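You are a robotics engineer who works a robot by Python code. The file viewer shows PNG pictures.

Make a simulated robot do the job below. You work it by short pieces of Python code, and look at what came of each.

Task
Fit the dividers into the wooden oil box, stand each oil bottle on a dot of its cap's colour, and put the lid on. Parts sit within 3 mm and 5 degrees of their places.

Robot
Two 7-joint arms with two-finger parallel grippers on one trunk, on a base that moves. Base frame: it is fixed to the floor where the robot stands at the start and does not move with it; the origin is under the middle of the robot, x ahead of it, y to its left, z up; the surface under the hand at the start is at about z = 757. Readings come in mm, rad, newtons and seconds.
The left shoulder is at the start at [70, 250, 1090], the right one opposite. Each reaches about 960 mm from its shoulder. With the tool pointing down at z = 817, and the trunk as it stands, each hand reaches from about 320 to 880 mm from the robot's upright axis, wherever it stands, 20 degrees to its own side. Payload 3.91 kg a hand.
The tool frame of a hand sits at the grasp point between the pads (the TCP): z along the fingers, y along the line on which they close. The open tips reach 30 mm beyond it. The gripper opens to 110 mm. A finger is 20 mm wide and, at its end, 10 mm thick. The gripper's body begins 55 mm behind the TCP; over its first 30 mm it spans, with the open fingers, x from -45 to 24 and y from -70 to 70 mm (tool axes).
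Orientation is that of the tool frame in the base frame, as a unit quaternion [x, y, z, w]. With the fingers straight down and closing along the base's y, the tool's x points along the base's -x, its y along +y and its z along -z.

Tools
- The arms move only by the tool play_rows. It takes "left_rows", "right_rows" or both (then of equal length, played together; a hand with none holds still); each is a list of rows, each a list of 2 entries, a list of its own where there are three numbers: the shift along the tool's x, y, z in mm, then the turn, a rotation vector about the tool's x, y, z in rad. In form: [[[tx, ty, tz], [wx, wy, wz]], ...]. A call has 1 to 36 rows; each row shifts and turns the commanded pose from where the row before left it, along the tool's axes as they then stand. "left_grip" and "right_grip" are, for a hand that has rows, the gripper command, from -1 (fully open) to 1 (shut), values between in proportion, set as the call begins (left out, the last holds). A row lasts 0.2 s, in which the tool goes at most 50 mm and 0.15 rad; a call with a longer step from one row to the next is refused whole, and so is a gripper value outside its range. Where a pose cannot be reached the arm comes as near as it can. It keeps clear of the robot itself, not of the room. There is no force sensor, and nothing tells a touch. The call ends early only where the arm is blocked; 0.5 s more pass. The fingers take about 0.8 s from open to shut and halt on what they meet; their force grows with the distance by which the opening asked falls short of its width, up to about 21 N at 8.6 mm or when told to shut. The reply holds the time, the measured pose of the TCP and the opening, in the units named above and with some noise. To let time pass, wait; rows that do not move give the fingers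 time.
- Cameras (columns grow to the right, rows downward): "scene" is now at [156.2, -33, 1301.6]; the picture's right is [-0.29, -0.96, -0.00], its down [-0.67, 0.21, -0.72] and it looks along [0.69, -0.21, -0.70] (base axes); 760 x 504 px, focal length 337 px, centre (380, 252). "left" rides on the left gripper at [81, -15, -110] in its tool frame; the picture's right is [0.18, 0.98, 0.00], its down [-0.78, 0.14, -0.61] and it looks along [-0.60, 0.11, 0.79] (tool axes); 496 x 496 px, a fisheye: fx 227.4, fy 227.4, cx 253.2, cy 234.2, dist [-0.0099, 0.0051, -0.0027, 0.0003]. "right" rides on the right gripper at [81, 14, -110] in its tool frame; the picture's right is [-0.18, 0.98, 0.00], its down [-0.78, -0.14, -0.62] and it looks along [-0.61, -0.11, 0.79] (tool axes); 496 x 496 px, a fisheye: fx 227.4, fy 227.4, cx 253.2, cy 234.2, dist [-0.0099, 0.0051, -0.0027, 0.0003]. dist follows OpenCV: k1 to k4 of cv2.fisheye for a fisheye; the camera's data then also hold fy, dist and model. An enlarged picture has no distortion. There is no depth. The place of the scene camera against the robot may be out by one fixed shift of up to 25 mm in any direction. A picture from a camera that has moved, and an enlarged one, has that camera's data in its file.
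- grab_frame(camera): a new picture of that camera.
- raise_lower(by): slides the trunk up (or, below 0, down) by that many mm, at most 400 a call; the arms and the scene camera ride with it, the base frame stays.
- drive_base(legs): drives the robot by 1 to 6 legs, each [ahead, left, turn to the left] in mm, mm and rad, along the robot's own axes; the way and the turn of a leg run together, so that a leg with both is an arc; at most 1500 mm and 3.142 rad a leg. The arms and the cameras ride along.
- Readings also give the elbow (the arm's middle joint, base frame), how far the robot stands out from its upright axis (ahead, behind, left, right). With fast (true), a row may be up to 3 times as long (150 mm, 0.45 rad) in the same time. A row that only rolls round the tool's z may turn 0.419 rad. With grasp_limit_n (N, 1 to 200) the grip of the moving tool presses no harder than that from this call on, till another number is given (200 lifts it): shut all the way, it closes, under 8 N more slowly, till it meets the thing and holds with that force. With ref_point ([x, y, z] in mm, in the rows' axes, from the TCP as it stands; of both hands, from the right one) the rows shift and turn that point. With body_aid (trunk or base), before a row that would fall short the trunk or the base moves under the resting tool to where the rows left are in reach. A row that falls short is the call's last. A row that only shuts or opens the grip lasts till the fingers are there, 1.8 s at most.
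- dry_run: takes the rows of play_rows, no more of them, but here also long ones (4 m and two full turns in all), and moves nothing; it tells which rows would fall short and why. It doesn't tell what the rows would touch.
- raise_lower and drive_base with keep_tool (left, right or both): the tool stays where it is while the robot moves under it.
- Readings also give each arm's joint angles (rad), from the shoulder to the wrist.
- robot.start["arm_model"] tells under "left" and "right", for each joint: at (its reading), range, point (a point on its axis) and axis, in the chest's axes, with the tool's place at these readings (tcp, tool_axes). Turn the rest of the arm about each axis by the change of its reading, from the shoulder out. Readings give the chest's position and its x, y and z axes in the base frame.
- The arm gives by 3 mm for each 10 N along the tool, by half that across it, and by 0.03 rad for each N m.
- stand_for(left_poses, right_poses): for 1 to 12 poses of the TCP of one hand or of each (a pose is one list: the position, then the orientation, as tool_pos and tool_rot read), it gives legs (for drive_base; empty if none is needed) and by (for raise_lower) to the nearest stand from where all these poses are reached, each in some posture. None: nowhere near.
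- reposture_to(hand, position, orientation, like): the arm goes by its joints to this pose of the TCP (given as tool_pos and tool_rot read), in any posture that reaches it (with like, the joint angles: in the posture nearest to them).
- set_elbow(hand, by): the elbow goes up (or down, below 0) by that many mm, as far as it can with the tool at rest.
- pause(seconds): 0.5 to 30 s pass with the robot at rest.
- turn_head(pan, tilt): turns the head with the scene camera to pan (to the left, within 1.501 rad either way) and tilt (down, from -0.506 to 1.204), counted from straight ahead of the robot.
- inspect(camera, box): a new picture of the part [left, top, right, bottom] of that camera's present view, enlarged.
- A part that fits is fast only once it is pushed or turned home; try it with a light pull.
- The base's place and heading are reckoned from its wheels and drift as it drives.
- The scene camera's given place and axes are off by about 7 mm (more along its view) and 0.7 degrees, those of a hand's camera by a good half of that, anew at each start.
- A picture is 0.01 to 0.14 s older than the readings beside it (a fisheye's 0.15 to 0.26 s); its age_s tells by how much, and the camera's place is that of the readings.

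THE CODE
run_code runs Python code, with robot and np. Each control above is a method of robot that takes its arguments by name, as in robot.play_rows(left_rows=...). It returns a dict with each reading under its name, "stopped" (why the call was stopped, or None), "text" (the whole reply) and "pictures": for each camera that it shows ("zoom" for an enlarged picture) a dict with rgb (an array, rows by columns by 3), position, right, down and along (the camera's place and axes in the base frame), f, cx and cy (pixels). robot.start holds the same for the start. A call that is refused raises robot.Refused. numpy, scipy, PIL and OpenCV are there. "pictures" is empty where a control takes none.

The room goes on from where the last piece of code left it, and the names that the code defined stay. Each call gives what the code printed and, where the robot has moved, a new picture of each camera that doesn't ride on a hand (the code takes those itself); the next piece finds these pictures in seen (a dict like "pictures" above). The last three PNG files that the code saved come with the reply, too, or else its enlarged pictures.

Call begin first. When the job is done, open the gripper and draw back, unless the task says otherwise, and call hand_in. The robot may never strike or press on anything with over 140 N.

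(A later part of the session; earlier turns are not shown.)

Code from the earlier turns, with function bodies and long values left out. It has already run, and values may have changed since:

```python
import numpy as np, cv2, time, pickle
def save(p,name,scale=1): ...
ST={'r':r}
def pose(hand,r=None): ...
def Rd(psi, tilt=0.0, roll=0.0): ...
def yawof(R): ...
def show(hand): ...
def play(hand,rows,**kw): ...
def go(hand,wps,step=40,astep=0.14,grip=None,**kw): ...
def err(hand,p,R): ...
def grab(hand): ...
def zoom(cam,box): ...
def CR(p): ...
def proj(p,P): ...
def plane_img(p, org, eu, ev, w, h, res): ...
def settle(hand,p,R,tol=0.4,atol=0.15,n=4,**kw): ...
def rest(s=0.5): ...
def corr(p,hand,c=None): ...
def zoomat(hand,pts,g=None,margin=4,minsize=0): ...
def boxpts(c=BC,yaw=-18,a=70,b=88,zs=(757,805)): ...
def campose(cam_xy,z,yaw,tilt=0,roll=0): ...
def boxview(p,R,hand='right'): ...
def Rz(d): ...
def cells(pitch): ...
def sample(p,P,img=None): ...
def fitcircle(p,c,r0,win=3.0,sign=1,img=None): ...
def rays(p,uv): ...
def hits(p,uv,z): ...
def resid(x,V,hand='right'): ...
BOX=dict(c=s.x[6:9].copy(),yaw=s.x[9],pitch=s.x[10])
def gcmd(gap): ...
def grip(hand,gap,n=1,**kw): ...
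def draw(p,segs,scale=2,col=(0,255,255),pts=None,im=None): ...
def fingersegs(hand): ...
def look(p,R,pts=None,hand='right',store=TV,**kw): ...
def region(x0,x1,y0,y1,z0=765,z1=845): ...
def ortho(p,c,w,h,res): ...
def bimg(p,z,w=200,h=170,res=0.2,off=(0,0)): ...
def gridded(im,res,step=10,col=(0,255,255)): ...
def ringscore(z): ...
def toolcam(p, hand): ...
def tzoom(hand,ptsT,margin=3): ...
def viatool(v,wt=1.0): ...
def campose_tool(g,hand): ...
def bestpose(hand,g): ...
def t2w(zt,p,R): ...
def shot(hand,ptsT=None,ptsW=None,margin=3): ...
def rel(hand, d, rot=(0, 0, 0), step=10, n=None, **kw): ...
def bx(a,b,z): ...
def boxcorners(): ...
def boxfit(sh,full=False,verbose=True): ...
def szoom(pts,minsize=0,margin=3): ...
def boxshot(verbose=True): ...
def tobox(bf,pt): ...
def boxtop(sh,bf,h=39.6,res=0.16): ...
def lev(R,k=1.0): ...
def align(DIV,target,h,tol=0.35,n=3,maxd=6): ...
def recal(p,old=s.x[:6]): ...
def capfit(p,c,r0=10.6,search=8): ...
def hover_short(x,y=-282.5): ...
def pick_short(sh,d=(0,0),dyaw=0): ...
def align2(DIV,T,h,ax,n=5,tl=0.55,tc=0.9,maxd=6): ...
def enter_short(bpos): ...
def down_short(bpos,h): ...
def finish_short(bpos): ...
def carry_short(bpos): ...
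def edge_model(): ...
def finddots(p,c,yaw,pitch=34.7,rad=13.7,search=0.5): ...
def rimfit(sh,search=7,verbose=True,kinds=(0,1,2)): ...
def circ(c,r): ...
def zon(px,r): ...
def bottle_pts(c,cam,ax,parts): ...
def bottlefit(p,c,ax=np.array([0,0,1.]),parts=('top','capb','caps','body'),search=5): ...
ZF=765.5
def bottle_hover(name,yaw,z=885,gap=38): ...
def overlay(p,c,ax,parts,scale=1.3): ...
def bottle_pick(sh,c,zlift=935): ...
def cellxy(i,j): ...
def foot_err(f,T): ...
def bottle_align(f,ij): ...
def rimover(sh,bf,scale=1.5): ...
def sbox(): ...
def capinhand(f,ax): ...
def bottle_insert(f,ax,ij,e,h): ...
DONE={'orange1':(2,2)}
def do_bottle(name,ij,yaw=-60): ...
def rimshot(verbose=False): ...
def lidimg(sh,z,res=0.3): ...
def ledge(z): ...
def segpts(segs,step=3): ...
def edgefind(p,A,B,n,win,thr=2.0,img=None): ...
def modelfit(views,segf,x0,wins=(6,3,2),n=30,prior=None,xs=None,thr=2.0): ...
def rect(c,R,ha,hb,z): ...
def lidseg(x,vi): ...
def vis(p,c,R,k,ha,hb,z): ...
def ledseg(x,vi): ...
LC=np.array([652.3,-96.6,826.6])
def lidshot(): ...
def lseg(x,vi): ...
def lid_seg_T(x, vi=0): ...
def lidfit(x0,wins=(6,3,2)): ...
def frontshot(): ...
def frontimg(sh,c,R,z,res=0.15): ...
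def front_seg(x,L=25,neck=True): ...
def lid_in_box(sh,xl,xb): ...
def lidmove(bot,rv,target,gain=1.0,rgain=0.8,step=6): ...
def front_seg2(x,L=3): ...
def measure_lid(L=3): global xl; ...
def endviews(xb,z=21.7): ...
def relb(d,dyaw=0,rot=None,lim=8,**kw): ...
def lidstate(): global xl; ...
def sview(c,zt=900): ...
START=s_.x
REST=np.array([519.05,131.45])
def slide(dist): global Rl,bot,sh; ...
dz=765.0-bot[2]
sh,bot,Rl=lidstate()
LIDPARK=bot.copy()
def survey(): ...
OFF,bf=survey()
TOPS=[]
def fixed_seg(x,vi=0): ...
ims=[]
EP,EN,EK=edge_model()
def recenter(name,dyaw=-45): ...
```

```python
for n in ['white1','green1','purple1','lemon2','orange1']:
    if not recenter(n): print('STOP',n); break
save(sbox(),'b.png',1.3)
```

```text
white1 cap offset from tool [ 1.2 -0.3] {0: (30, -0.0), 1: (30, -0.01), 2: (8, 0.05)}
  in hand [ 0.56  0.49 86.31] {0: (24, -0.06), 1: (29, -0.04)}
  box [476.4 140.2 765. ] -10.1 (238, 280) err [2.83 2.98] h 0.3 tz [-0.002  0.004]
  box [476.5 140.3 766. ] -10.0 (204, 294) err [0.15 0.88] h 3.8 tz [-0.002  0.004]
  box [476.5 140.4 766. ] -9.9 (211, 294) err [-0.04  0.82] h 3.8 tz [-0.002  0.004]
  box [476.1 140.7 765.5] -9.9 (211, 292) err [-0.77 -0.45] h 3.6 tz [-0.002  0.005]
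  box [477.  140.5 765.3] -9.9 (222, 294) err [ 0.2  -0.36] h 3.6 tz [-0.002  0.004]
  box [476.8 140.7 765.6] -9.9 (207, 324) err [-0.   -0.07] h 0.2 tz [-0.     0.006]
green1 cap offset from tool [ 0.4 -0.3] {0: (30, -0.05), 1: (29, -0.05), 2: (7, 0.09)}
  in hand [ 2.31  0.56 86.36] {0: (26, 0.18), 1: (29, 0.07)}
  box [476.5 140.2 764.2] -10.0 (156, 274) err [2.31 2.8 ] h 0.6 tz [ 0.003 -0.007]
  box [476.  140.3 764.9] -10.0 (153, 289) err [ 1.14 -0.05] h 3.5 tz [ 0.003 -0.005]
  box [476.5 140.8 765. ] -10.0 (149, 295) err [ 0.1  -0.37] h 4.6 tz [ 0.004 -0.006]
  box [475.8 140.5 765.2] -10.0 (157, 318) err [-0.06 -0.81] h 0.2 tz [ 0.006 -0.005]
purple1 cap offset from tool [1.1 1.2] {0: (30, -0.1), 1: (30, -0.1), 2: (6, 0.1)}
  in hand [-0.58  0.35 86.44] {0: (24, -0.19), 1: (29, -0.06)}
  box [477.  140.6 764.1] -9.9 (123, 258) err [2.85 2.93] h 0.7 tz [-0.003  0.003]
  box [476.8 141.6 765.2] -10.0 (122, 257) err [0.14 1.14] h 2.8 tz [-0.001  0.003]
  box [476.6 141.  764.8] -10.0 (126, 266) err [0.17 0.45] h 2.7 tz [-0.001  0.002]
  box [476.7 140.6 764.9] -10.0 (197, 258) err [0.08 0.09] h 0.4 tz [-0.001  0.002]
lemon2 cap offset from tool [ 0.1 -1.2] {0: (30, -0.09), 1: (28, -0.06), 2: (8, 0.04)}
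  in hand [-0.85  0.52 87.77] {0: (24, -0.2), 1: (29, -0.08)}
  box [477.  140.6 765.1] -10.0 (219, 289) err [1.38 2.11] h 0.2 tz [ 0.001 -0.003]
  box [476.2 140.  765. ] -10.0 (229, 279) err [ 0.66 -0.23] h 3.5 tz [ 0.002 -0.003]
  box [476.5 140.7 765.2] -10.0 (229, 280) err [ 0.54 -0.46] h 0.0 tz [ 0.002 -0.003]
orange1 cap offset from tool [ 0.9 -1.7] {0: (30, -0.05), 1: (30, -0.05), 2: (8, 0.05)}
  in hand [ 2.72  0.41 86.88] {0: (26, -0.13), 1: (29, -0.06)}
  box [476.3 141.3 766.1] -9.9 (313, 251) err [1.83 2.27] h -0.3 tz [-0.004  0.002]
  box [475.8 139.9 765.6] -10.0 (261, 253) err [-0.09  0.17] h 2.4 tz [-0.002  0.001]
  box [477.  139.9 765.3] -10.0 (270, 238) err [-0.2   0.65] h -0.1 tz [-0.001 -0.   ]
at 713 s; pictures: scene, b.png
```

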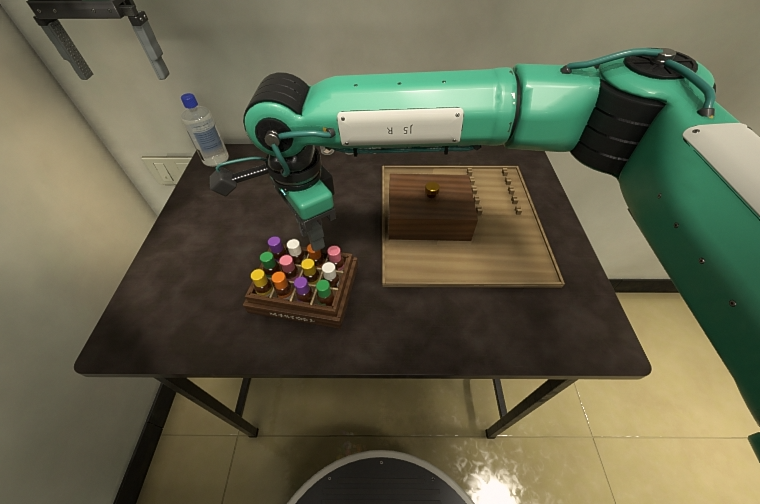

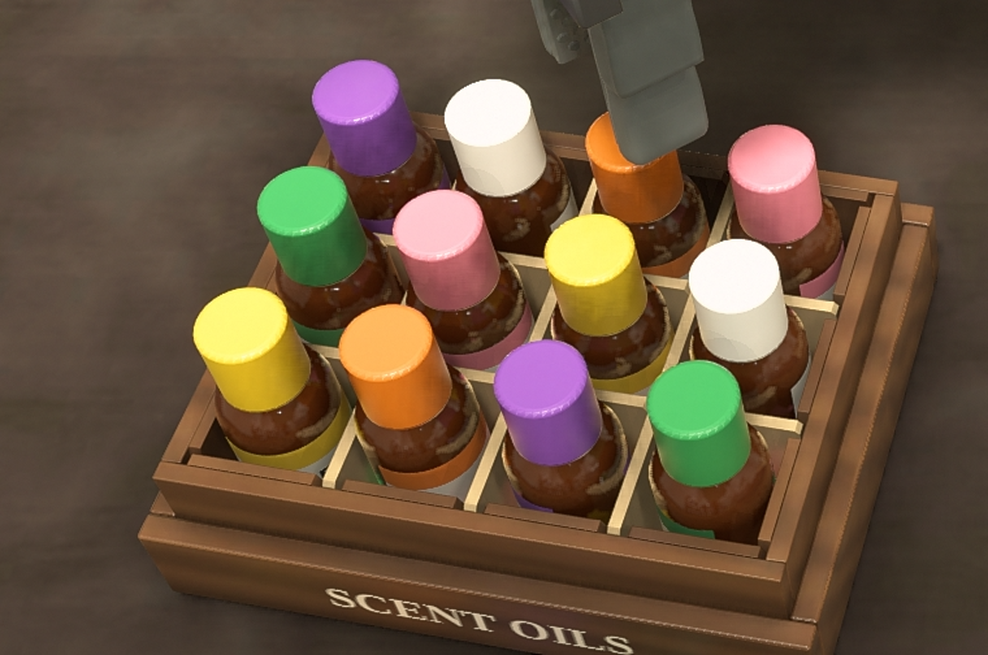

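```python
for n,dy in [('pink2',-45),('white2',-45),('orange2',45),('lemon1',45),('green2',45),('purple2',45)]:
    if not recenter(n,dy): print('STOP',n); break
save(sbox(),'b.png',1.3)
```

```text
pink2 cap offset from tool [-0.7  2.3] {0: (30, 0.0), 1: (30, -0.0), 2: (7, 0.1)}
  in hand [-0.48  0.3  87.04] {0: (22, -0.15), 1: (29, -0.08)}
  box [477.4 141.7 765.1] -10.0 (246, 199) err [1.66 2.72] h 0.2 tz [0.001 0.002]
  box [476.3 140.8 765.3] -10.1 (240, 198) err [-0.14  0.12] h 3.0 tz [0.001 0.001]
  box [476.4 140.5 766.2] -10.0 (239, 186) err [-1.   -0.11] h 0.2 tz [-0.     0.001]
white2 cap offset from tool [-1.   1.1] {0: (30, -0.02), 1: (30, -0.01), 2: (7, 0.04)}
  in hand [-1.11  0.57 88.42] {0: (21, -0.09), 1: (30, -0.05)}
  box [477.2 140.5 765.2] -10.0 (273, 199) err [1.28 2.09] h 0.1 tz [-0.001  0.007]
  box [477.2 140.1 766. ] -10.1 (322, 226) err [-0.36 -0.22] h 3.1 tz [-0.001  0.004]
  box [476.5 141.2 764.8] -10.1 (287, 200) err [-1.09 -0.32] h 0.2 tz [0.001 0.006]
orange2 cap offset from tool [0.7 1.8] {0: (30, 0.05), 1: (30, 0.02), 2: (7, 0.12)}
  in hand [ 0.04  0.44 88.26] {0: (23, -0.09), 1: (29, -0.03)}
  box [476.1 141.5 765.5] -9.9 (159, 240) err [2.54 2.08] h 0.0 tz [ 0.002 -0.001]
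  box [476.3 141.5 765.5] -9.9 (161, 239) err [ 0.31 -0.33] h 2.9 tz [ 0.002 -0.001]
  box [477.  141.1 765.7] -10.0 (188, 241) err [0.11 0.55] h -0.1 tz [ 0.004 -0.   ]
lemon1 cap offset from tool [ 1.5 -0.1] {0: (30, 0.01), 1: (30, -0.01), 2: (8, 0.05)}
  in hand [-0.44  0.46 88.34] {0: (22, -0.1), 1: (29, -0.05)}
  box [477.7 142.3 765.8] -9.9 (178, 333) err [1.22 1.8 ] h -0.1 tz [-0.002  0.001]
  box [476.4 141.4 765.8] -9.9 (182, 326) err [-0.62  0.19] h 1.8 tz [-0.003  0.002]
  box [476.1 141.5 765.6] -10.0 (179, 318) err [-0.7  -0.41] h -0.1 tz [-0.002  0.003]
green2 cap offset from tool [0.3 1.8] {0: (30, -0.05), 1: (30, -0.05), 2: (8, 0.05)}
  in hand [ 0.73  0.27 86.62] {0: (22, -0.03), 1: (28, -0.06)}
  box [476.9 141.5 765.3] -9.9 (171, 351) err [1.29 2.31] h 0.1 tz [-0.    -0.002]
  box [476.8 140.6 764.9] -10.0 (187, 352) err [-0.25 -0.31] h 2.9 tz [ 0.    -0.002]
  box [476.9 141.2 765.6] -10.0 (191, 350) err [-0.33 -0.37] h 0.1 tz [ 0.001 -0.001]
purple2 cap offset from tool [0.7 1.5] {0: (30, 0.05), 1: (30, 0.0), 2: (8, 0.15)}
  in hand [-0.67  0.41 86.33] {0: (26, -0.06), 1: (29, -0.06)}
  box [476.6 141.4 764.6] -9.9 (322, 355) err [1.05 2.32] h 0.4 tz [0.005 0.003]
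  box [476.5 142.5 765.1] -10.0 (309, 360) err [0.84 0.24] h 3.1 tz [0.004 0.004]
  box [476.5 142.5 765.1] -10.0 (322, 366) err [0.76 0.24] h 3.1 tz [0.004 0.004]
  box [477.7 141.3 765.6] -10.0 (316, 364) err [-0.42 -0.06] h 3.7 tz [0.005 0.004]
  box [476.5 141.2 765.3] -10.0 (334, 359) err [-0.05 -0.16] h 0.3 tz [0.002 0.003]
at 773 s; pictures: scene, b.png
```

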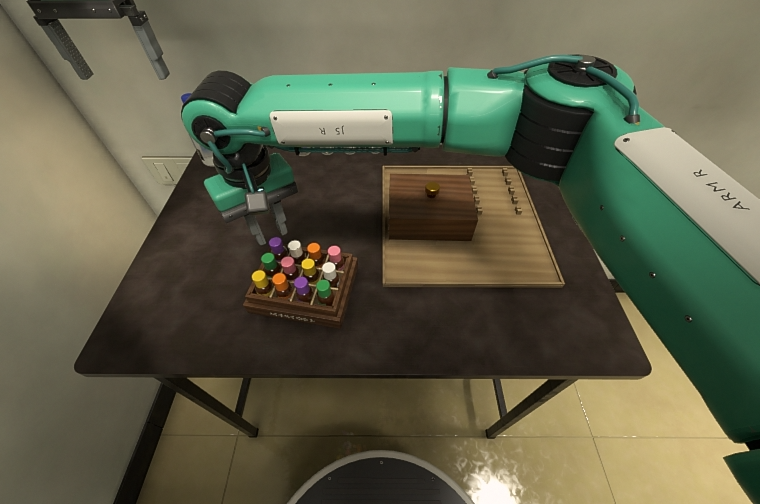

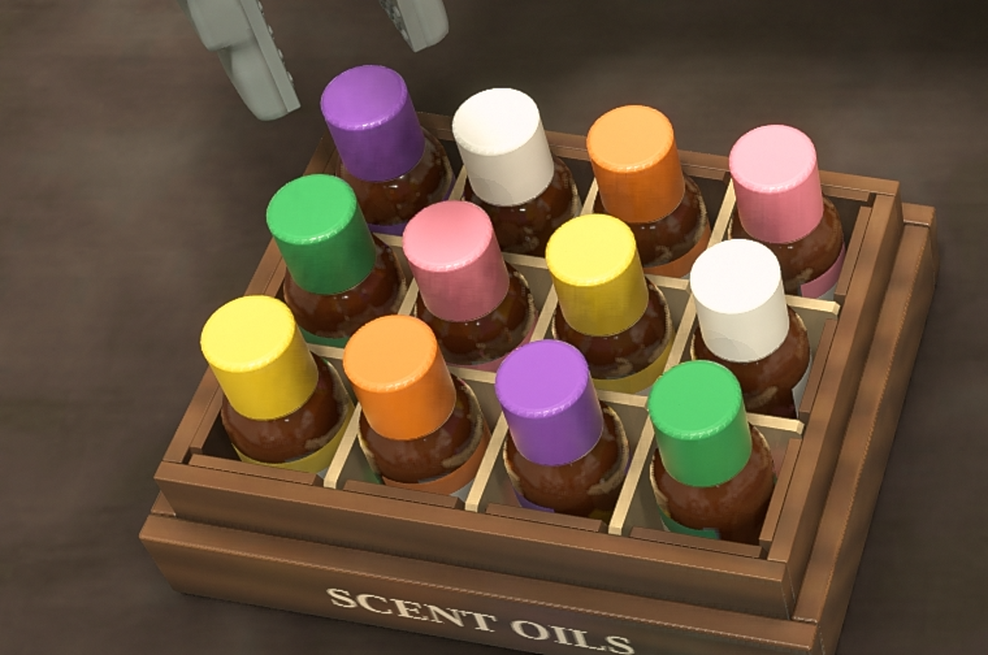

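```python
p,R=pose('right'); go('right',[([p[0],p[1],940],R)])
p,R=campose(BOX['c'][:2],950,BOX['yaw'],5); go('right',[(p,R)],grip=gcmd(44),astep=0.149); rest()
sh=shot('right',ptsW=[bx(a,b,805) for a in(-64,64) for b in(-80,80)])
x,info=modelfit([sh['w']],fixed_seg,[*BOX['c'],BOX['yaw']],wins=(4,2,1.5)); print('ledge',x.round(2),info); rimfit(sh,search=3)
Rb_=Rz(x[3])
for n,ij in DONE.items():
    c=x[:3]+Rb_@[*cellxy(*ij),73.9]; f_=capfit(sh['w'],c,10.45,3); o=(Rb_.T@(f_[0]-c))[:2]; print(n,ij,o.round(1),'|%.1f|'%np.linalg.norm(o),round(f_[1],1),f_[2])
save(gridded(plane_img(sh['w'],x[:3]+[0,0,39.6],-Rb_[:,1],-Rb_[:,0],180,140,0.16)[0],0.16),'a.png')
print('from start',np.linalg.norm(x[:2]-START[:2]),'from rest',np.linalg.norm(x[:2]-REST))
save(sbox(),'b.png',1.5)
```

```text
ledge [477.18 140.64 766.38  -9.87] [(0, 0, 21, 0.11), (0, 1, 29, -0.1), (0, 2, 30, 0.09), (0, 3, 30, -0.09)]
rim n 460 328 [476.98 140.85 766.39  -9.96]
orange1 (2, 2) [-0.5  0.7] |0.9| 10.4 68
pink1 (2, 3) [-0.5 -0.1] |0.5| 10.4 69
white1 (1, 3) [-0.7 -0.6] |0.9| 10.5 68
white2 (2, 1) [-1.2 -0.2] |1.3| 10.6 50
purple2 (2, 0) [ 0.4 -0.6] |0.7| 10.4 63
lemon2 (1, 2) [ 0.5 -0.1] |0.5| 10.5 70
green1 (0, 3) [-0.3 -0.9] |1.0| 10.2 69
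pink2 (1, 1) [-1.5 -0.7] |1.7| 10.4 68
purple1 (0, 2) [-1.1 -0.5] |1.2| 10.3 60
green2 (1, 0) [ 0.3 -0.9] |1.0| 10.4 62
orange2 (0, 1) [1.3 0.7] |1.5| 11.0 39
lemon1 (0, 0) [-1.1 -0.2] |1.1| 10.4 70
from start 46.63046424349987 from rest 42.86714236875241
at 776 s; pictures: scene, a.png, b.png
```

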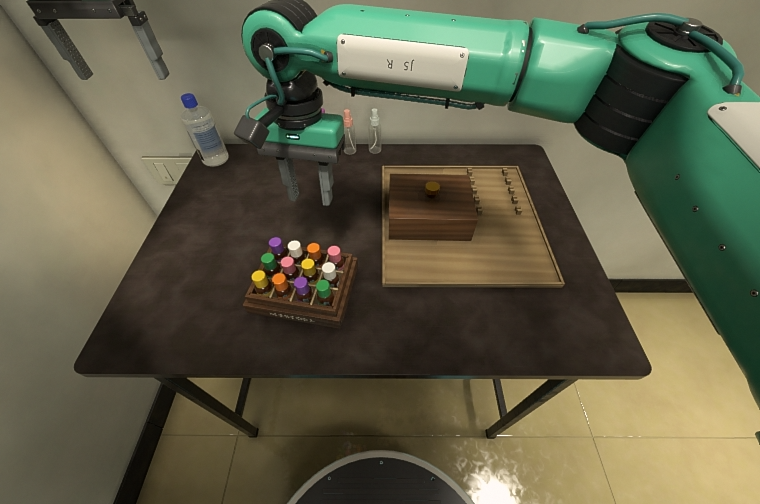

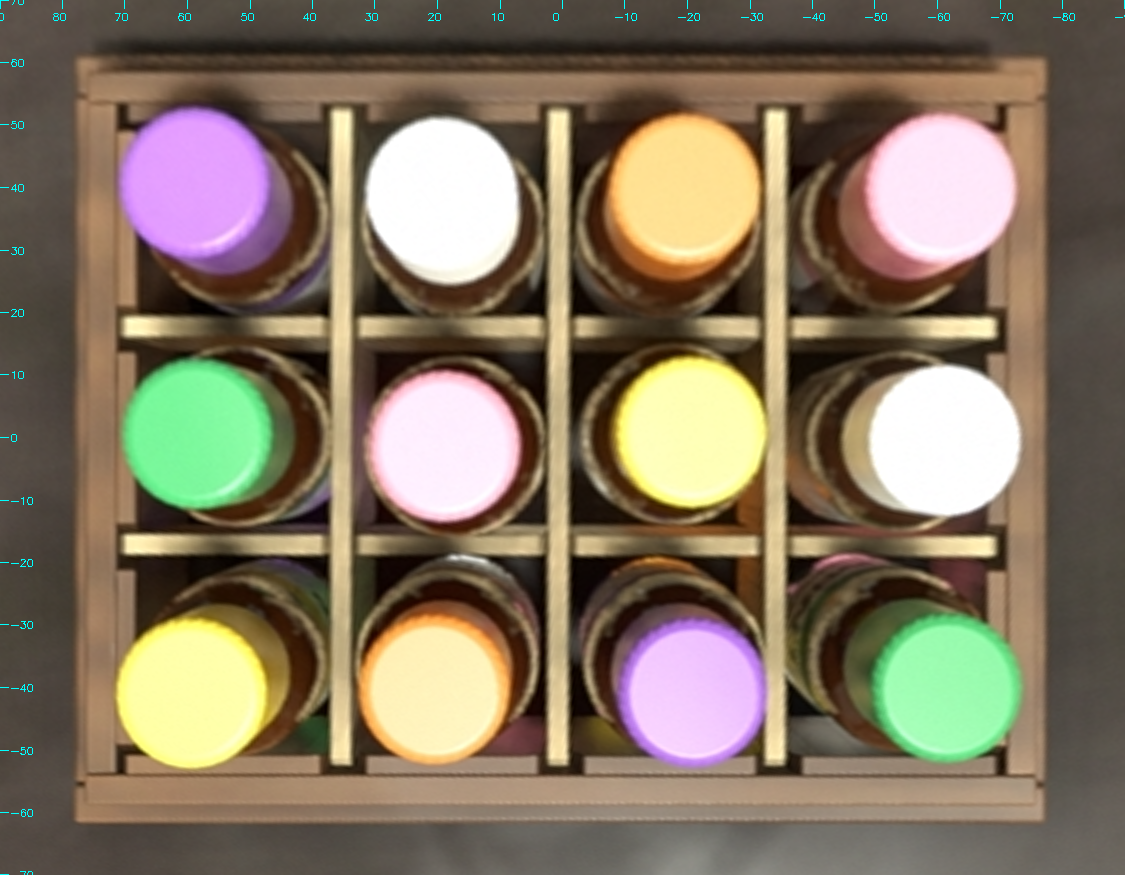

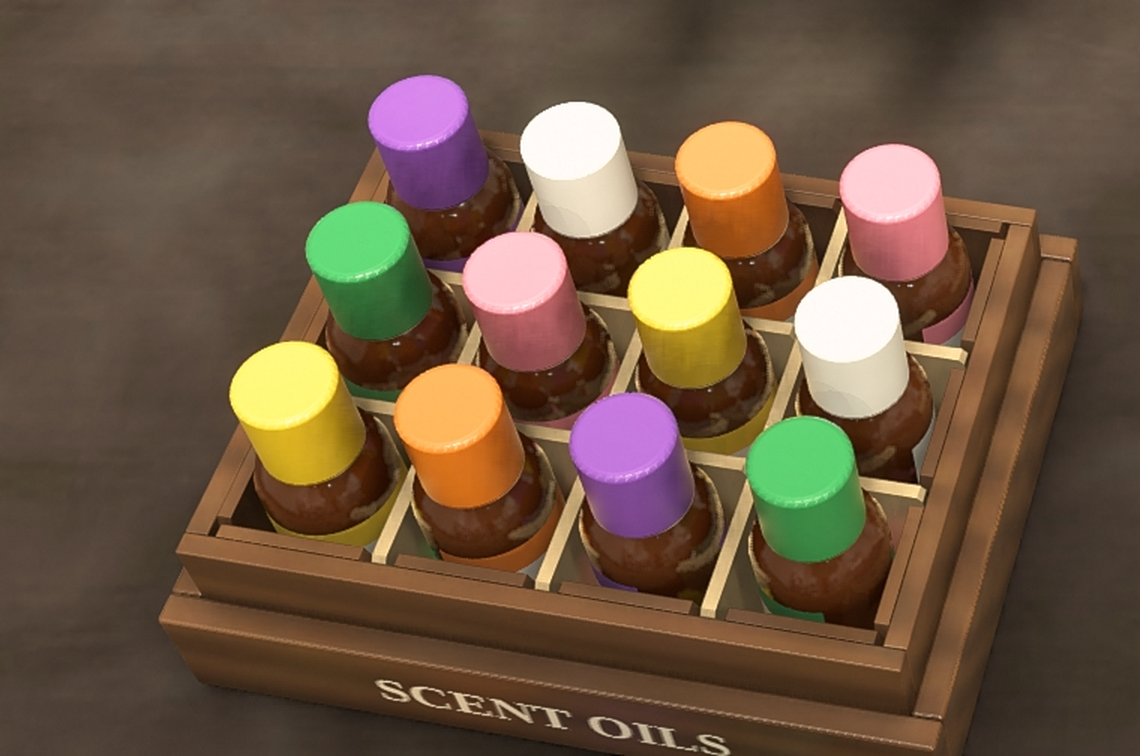

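```python
BOX['c'][:]=[476.6,140.7,765.6]; BOX['yaw']=-9.95
RL=Rd(-1.2); go('right',[([*LIDPARK[:2],945],RL),([*LIDPARK[:2],896],RL,15)],grip=gcmd(44)); rest()
sh=shot('right',ptsW=[LC+Rz(-1.2)@[a,b,0] for a in(-68,30) for b in(-86,86)],margin=4)
x,info=modelfit([sh['w']],lseg,[*LIDPARK[:2],826.6,-1.2],wins=(8,4,2)); print(x,info); d=x[:2]-sh['p'][:2]
assert np.linalg.norm(d)<5 and min(i[2] for i in info)>20 and len(info)==3
rel('right',[d[0],d[1],-10],rot=[0,0,x[3]-yawof(sh['R'])]); rel('right',[0,0,861-sh['p'][2]+10],step=7)
grip('right',0,n=2); rel('right',[0,0,12],step=4); rest(); xl=np.array([0,0,34.3,0,0,0]); sh,bot,Rl=lidstate()
rel('right',[0,0,88],step=15); RLB=Rd(BOX['yaw'])
go('right',[(bx(4,0,960),RLB),(bx(4,0,948),RLB,5)],step=20,astep=0.05); rest(); show('right')
def measure_lid(L=4):
    _sh,_b,_R=lidstate()
    sh=shot('right',ptsW=[bx(a,b,z) for a in(-68,-58) for b in(-86,86) for z in(757,790)],margin=4)
    pr=lambda x:[(x[0]-BOX['c'][0])/3,(x[1]-BOX['c'][1])/3,(x[2]-765.5)/0.7,(x[3]-BOX['yaw'])/0.05]
    xb,info=modelfit([sh['w']],lambda x,vi:front_seg2(x,L),[*BOX['c'],BOX['yaw']],wins=(5,2,1.5),prior=pr); print('box',xb.round(2),info)
    bot,rv=lid_in_box(sh,xl,xb); print('lid bottom',bot.round(2),'rot',rv.round(2))
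    good=len(info)==3 and info[0][2]>20 and min(info[1][2],info[2][2])>=2 and np.linalg.norm(xb[:2]-BOX['c'][:2])<3
    return good,sh,xb,bot,rv
good,sh,xb,bot,rv=measure_lid(5); print(good)
def lidpics(sh,xb):
    im1=frontimg(sh,xb[:3],Rz(xb[3]),21.7); im2=endviews(xb)
    save(np.vstack([im1[:,16:16+im2.shape[1]],im2]),'b.png'); save(szoom([bx(a_,b_,z) for a_ in(-66,66) for b_ in(-84,84) for z in(760,850)],minsize=126),'a.png',1.3)
lidpics(sh,xb)
```

```text
[652.794 -96.537 826.926  -1.176] [(0, 0, 29, -0.02), (0, 1, 30, 0.01), (0, 2, 30, -0.03)]
lid in tool [ 0.75  0.07 34.42 -0.46  0.42 -0.02] [29, 30, 30, 30, 24, 30] | bottom [653.  -96.2 777.5] tilt fix [-0.18 -0.42] yaw -1.20 tool [654.2 -96.3 872.9]
right p [482.2 141.7 948.9] yaw -9.70 z [ 0.003  0.009 -1.   ] gap 27.3 q [ 1.68  0.01 -1.56  1.6  -1.47  1.57 -1.38] elb [ 465. -234. 1138.] t 789.3 
lid in tool [ 0.71  0.18 34.49 -0.22  0.52  0.01] [28, 30, 30, 24, 28, 30] | bottom [481.1 142.6 852.8] tilt fix [-0.75 -0.38] yaw -9.65 tool [482.1 141.2 948.3]
box [475.84 140.87 765.6   -9.96] [(0, 0, 30, -0.08), (0, 1, 3, 0.07), (0, 2, 3, -0.08)]
lid bottom [ 4.87  2.62 87.2 ] rot [0.67 0.5  0.3 ]
True
at 789 s; pictures: scene, b.png, a.png
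```

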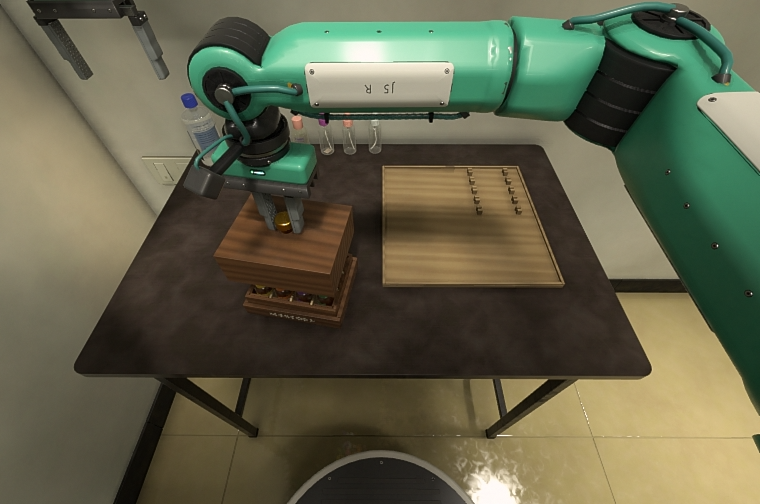

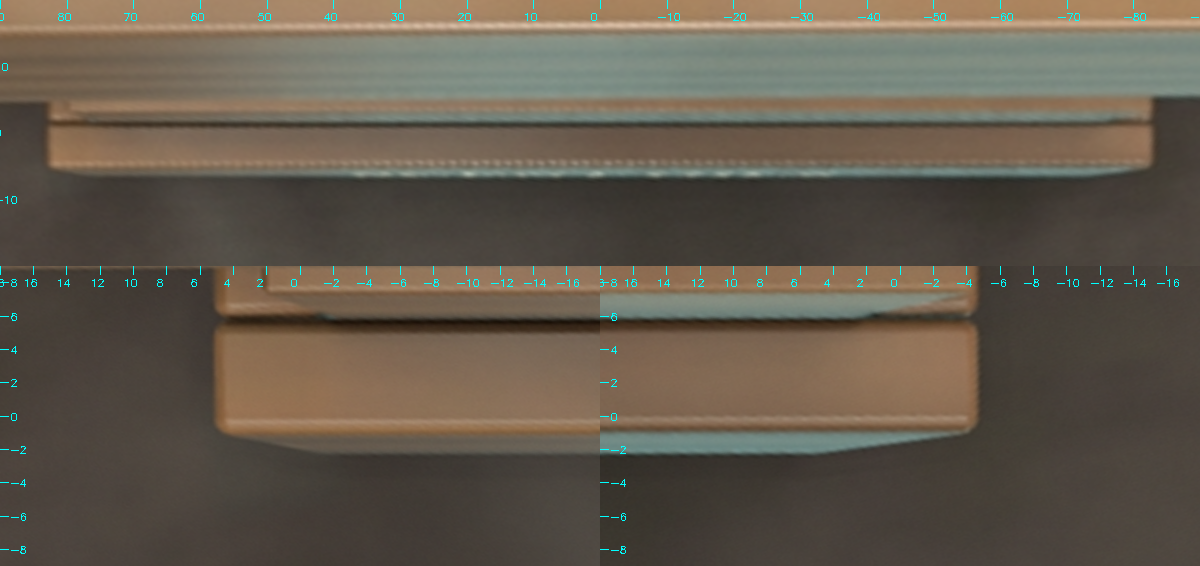

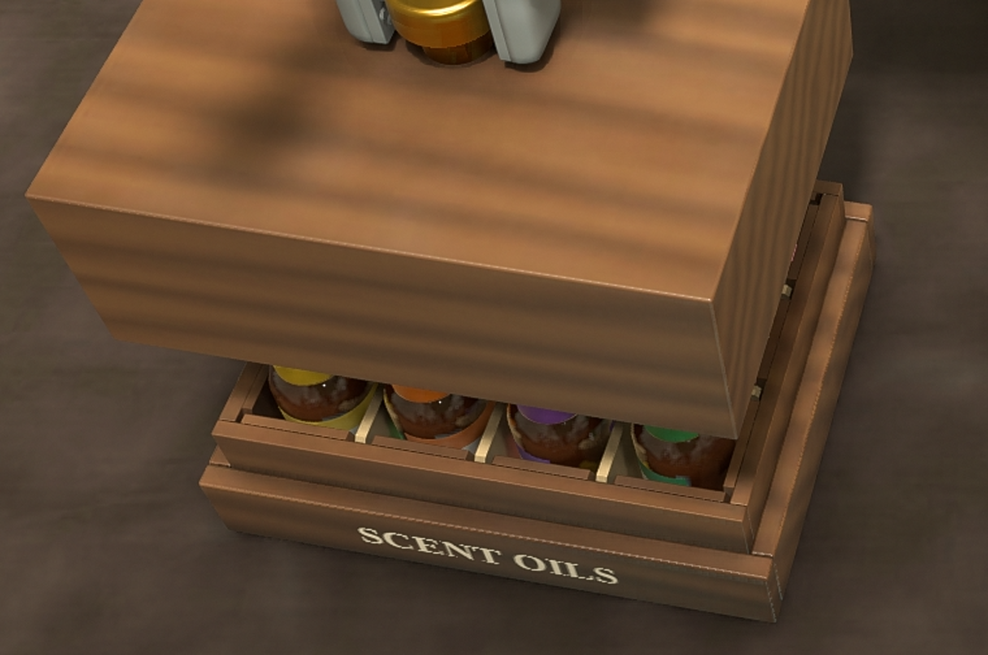

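```python
assert good
lidmove(bot,rv,[2.2,0,84],rgain=0.6,step=4)
good,sh,xb,bot,rv=measure_lid(5); assert good and np.linalg.norm(bot[:2])<5
relb([0.7*(2.2-bot[0]),-0.7*bot[1],47-bot[2]],step=5); rest()
good,sh,xb,bot,rv=measure_lid(3.5); print(good); lidpics(sh,xb)
```

```text
lid in tool [ 0.68  0.33 34.66  0.    0.65  0.02] [29, 30, 30, 8, 26, 30] | bottom [478.1 139.9 849.9] tilt fix [ 0.07 -0.1 ] yaw -10.24 tool [478.5 139.7 945.6]
box [475.9  140.89 765.76 -10.01] [(0, 0, 30, 0.07), (0, 1, 3, 0.04), (0, 2, 3, -0.1)]
lid bottom [ 2.38 -0.55 84.18] rot [-0.09  0.09 -0.23]
lid in tool [ 0.79  0.01 34.32 -0.44  0.37 -0.01] [30, 30, 30, 21, 27, 24] | bottom [476.9 141.6 813.3] tilt fix [-0.3   0.12] yaw -10.15 tool [477.3 141.3 908.6]
box [476.54 141.2  765.54 -10.  ] [(0, 0, 30, 0.09), (0, 1, 3, -0.06), (0, 2, 3, -0.07)]
lid bottom [ 0.32  0.47 47.78] rot [ 0.32 -0.07 -0.15]
True
at 793 s; pictures: scene, b.png, a.png
```

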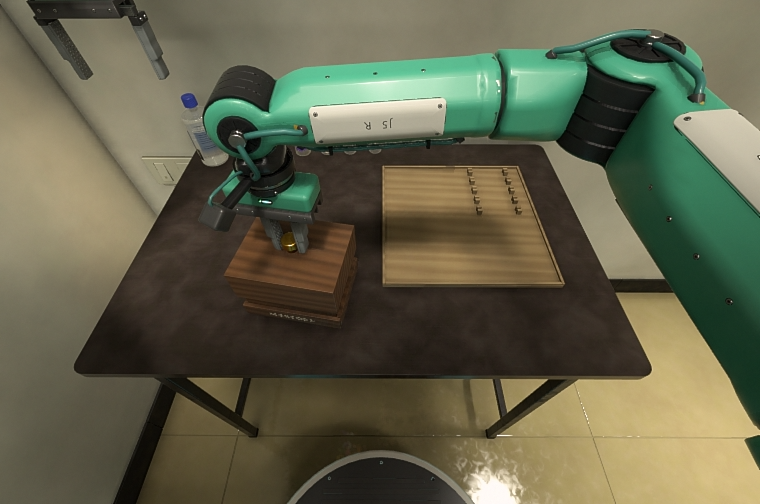

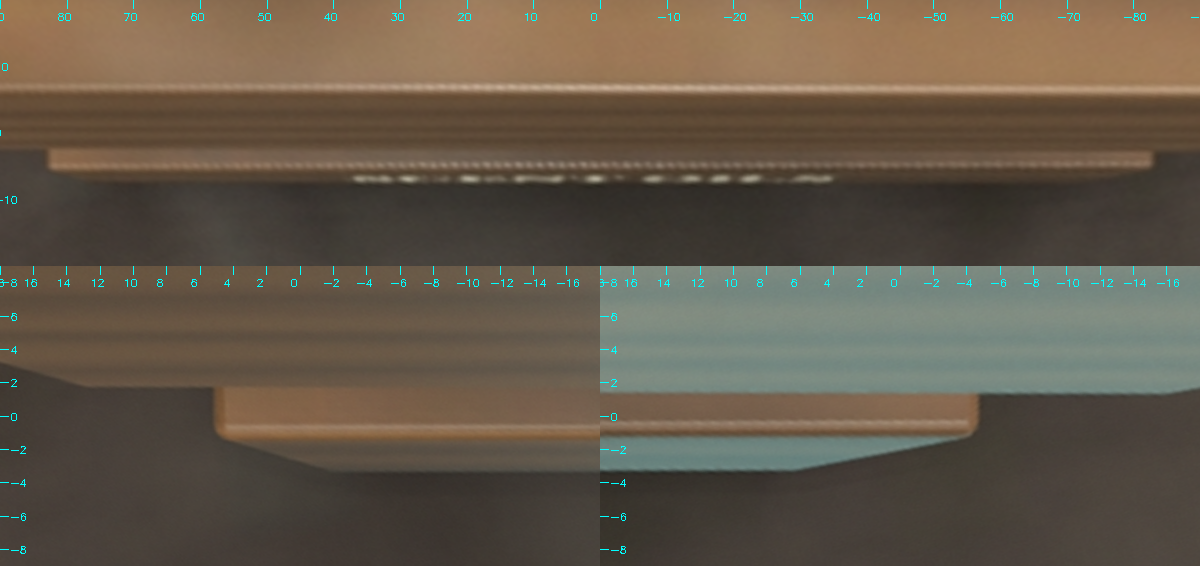

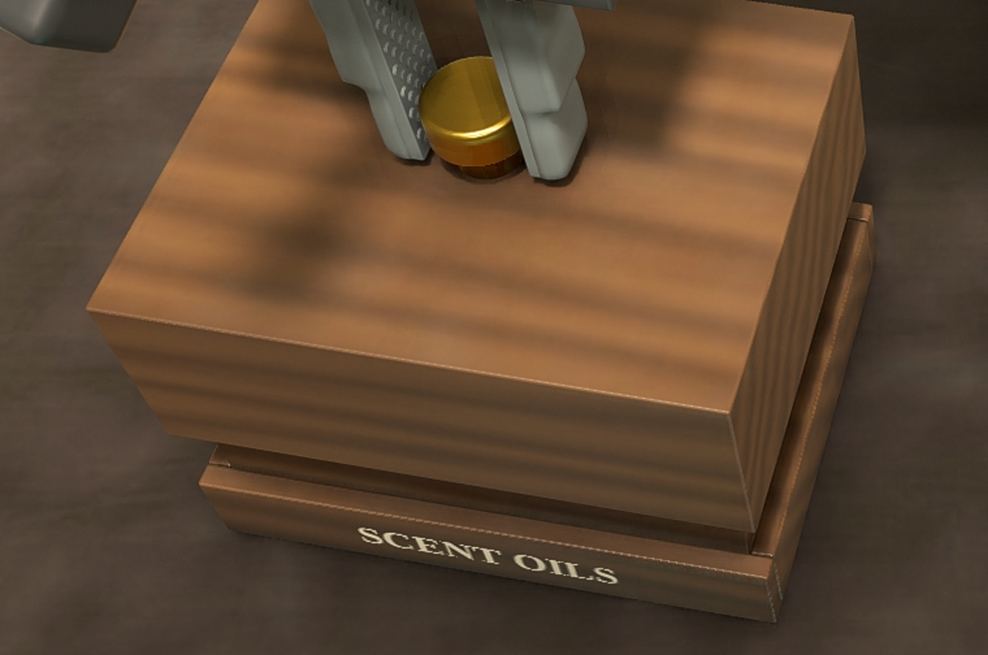

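```python
relb([-0.2,-0.3,-13],step=1.5); rest(); sh,bot,Rl=lidstate()
print('h',bot[2]-765.5); save(szoom([bx(a_,b_,z) for a_ in(-66,66) for b_ in(-84,84) for z in(760,850)],minsize=126),'a.png',1.3)
```

```text
lid in tool [ 0.71  0.32 34.51 -0.04  0.61 -0.01] [29, 30, 30, 26, 28, 30] | bottom [477.4 140.8 801.2] tilt fix [ 0.05 -0.21] yaw -10.10 tool [478.1 140.6 896.7]
h 35.65011841347757
at 796 s; pictures: scene, a.png
```

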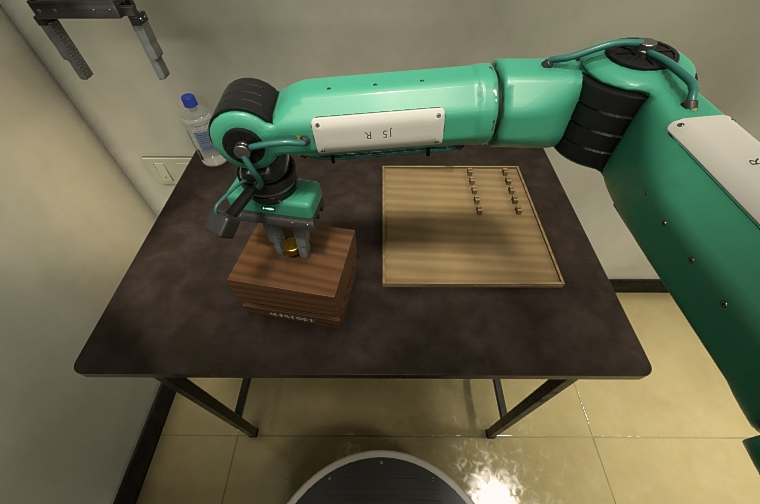

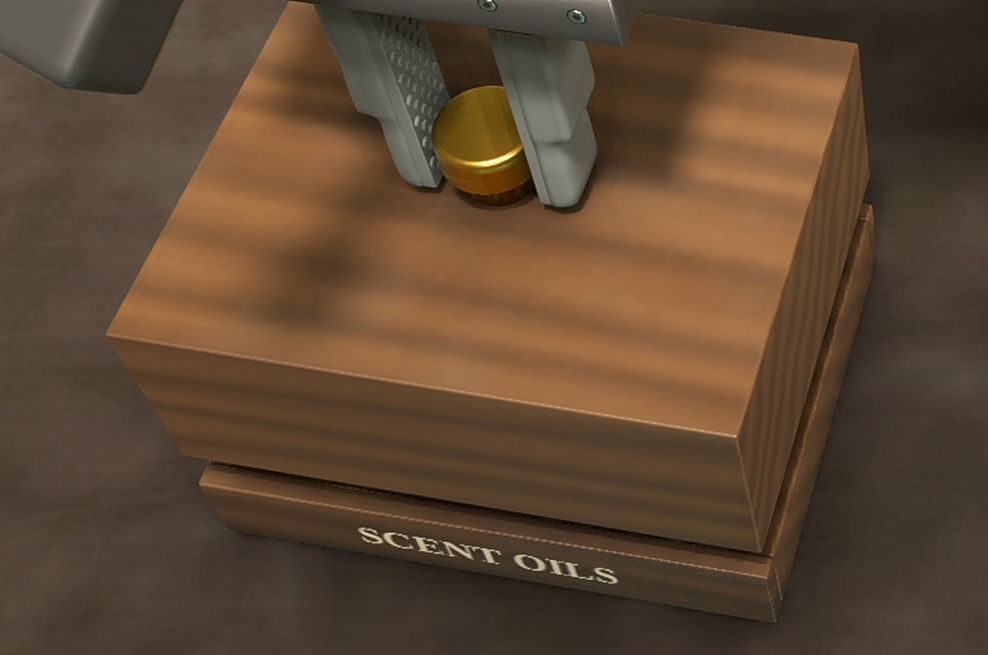

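```python
relb([0,0,-13],step=1.5); rest(); sh,bot,Rl=lidstate(); print('h',bot[2]-765.5)
assert bot[2]<791
relb([0,0,-3.5],step=1.0); rest(); sh,bot,Rl=lidstate(); print('h',bot[2]-765.5)
save(szoom([bx(a_,b_,z) for a_ in(-66,66) for b_ in(-84,84) for z in(760,850)],minsize=126),'a.png',1.3)
```

```text
lid in tool [ 0.76  0.38 34.55  0.06  0.73 -0.03] [28, 30, 30, 17, 28, 30] | bottom [477.2 140.2 788.2] tilt fix [ 0.06 -0.3 ] yaw -10.11 tool [477.9 139.8 883.7]
h 22.67644188748818
lid in tool [ 0.92  0.15 34.46 -0.14  0.95 -0.03] [30, 30, 30, 8, 27, 23] | bottom [476.7 140.8 787.6] tilt fix [-0.06 -0.45] yaw -10.14 tool [477.8 140.6 883.1]
h 22.086303774762882
at 800 s; pictures: scene, a.png
```

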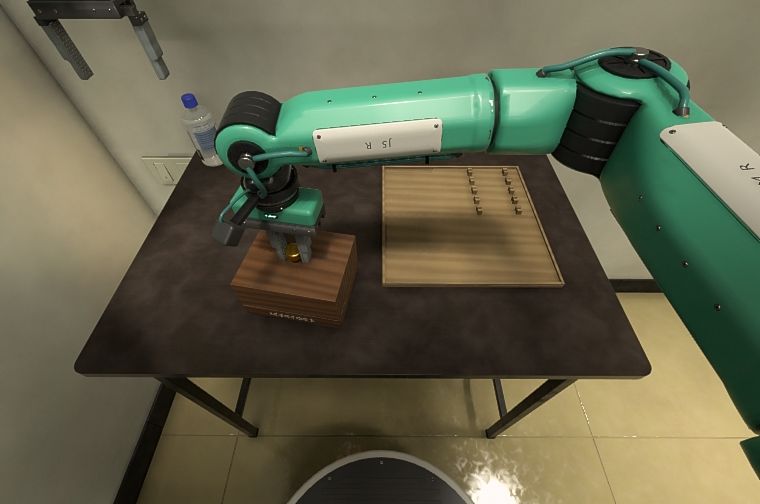

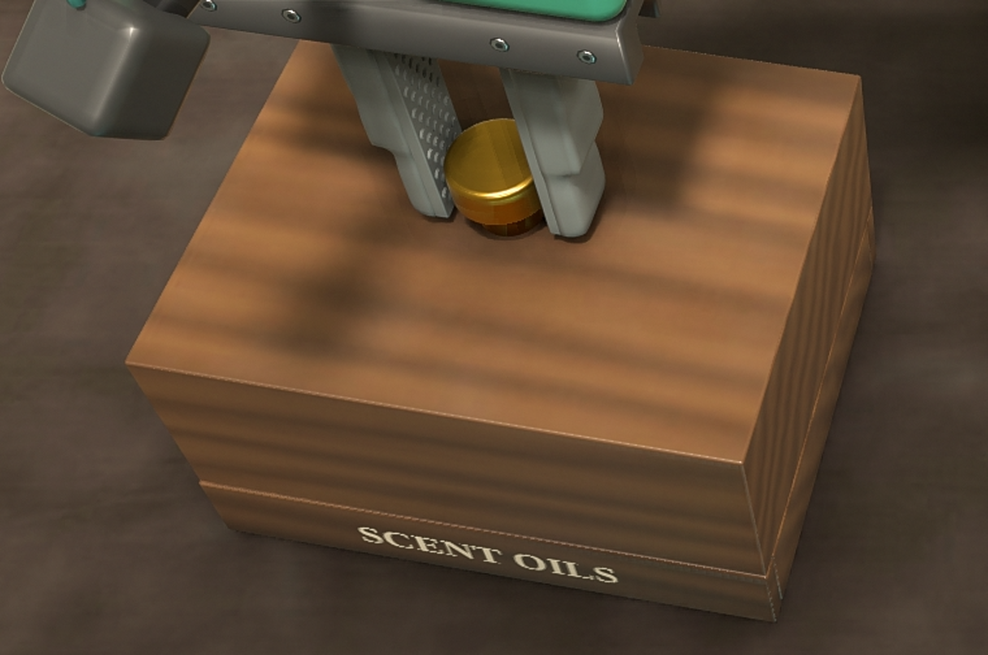

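```python
relb([0,0,1.8],step=1.0); grip('right',50,n=2); rel('right',[0,0,40],step=8); rel('right',[0,0,50],step=25,grip=-1.0)
go('right',[([470,-200,1030],Rd(-10))]); rest(1.5); show('right'); show('left')
save(szoom([bx(a_,b_,z) for a_ in(-66,66) for b_ in(-84,84) for z in(757,875)],minsize=126),'a.png',1.5)
zl=zoomat('left',[bx(a_,b_,z) for a_ in(-75,75) for b_ in(-90,90) for z in(757,870)]); save(zl,'b.png',1.6)
save(zoom('scene',[160,80,400,200]),'c.png')
```

```text
right p [ 470.1 -202.5 1029. ] yaw -10.07 z [ 0.006 -0.001 -1.   ] gap 109.8 q [ 1.78  0.87 -1.44  2.1  -1.32  1.74 -1.7 ] elb [ 334. -543. 1153.] t 807.1 
left p [ 687.   401.6 1070.6] yaw -0.13 z [ 0.001 -0.002 -1.   ] gap 110.0 q [ 1.79  0.82 -1.49  1.22 -1.51  1.85 -2.72] elb [ 352.  528. 1159.] t 807.1
at 807 s; pictures: scene, a.png, b.png, c.png
```

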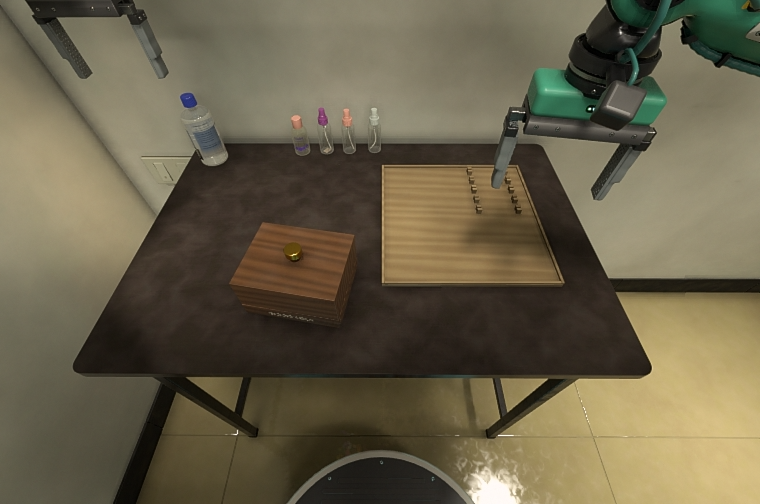

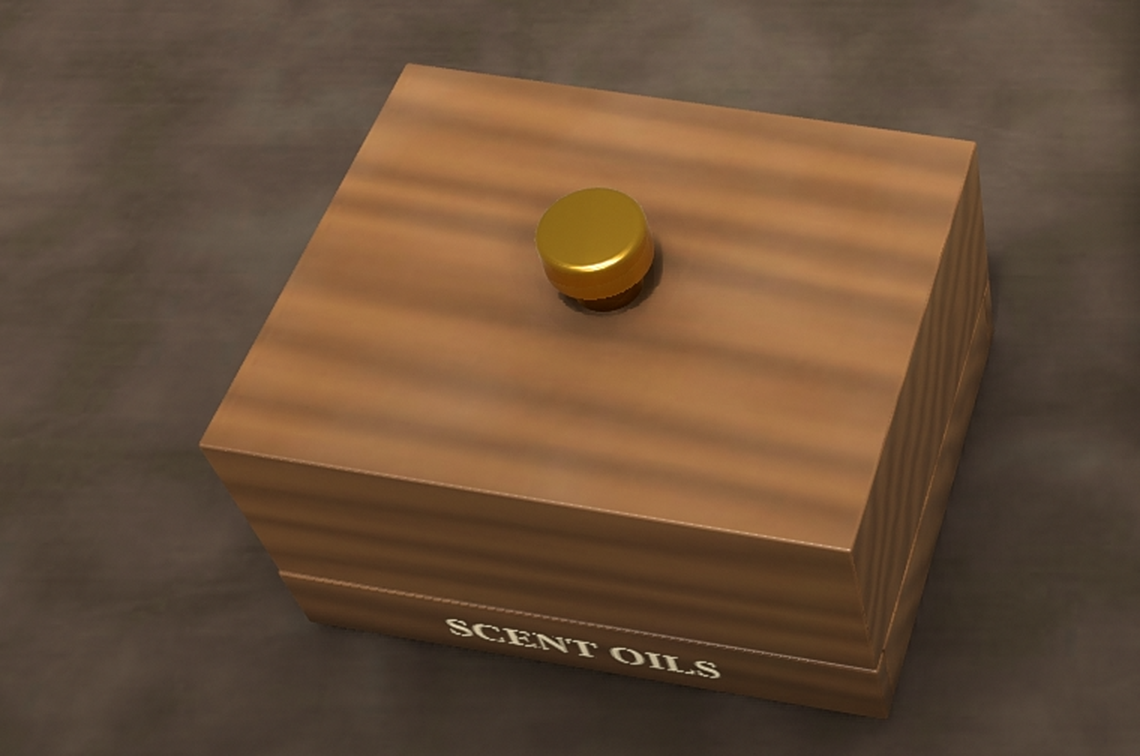

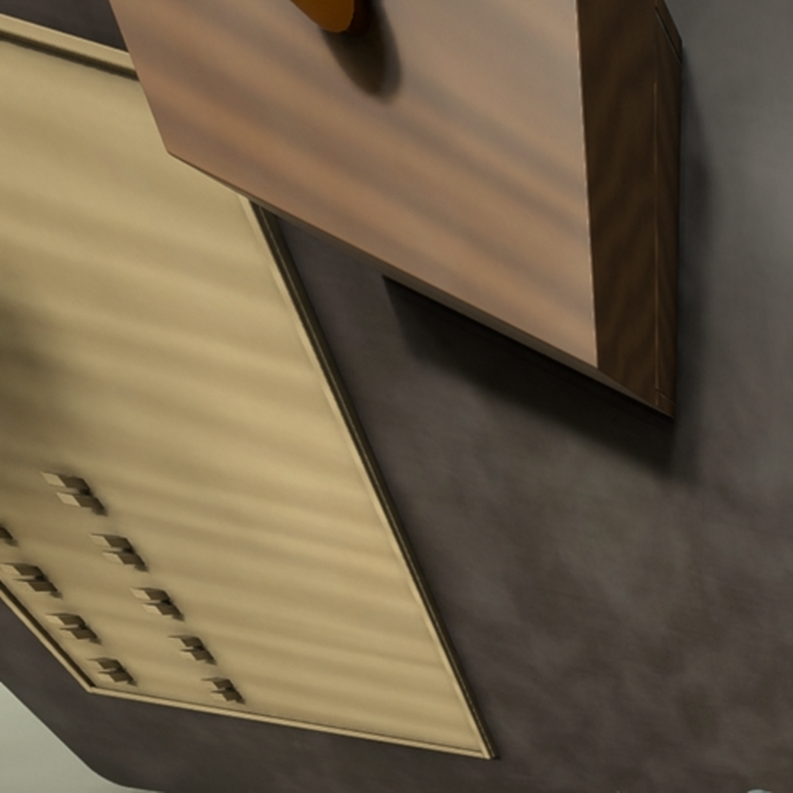

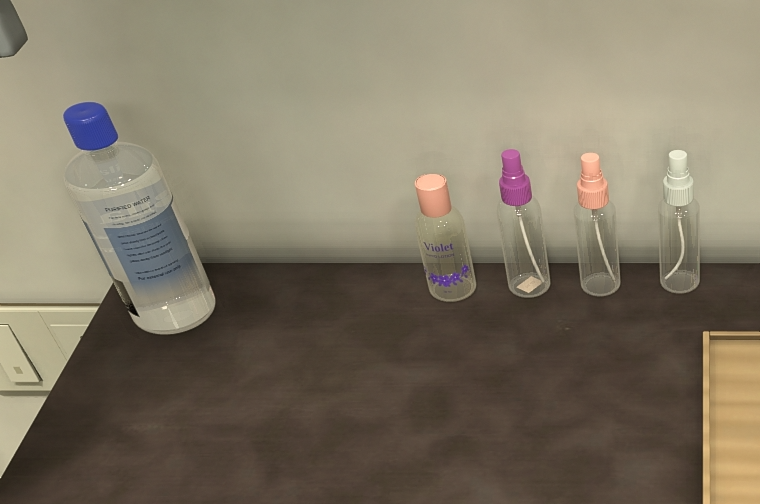

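Request:
hand_in()

```text
Handed in.
```

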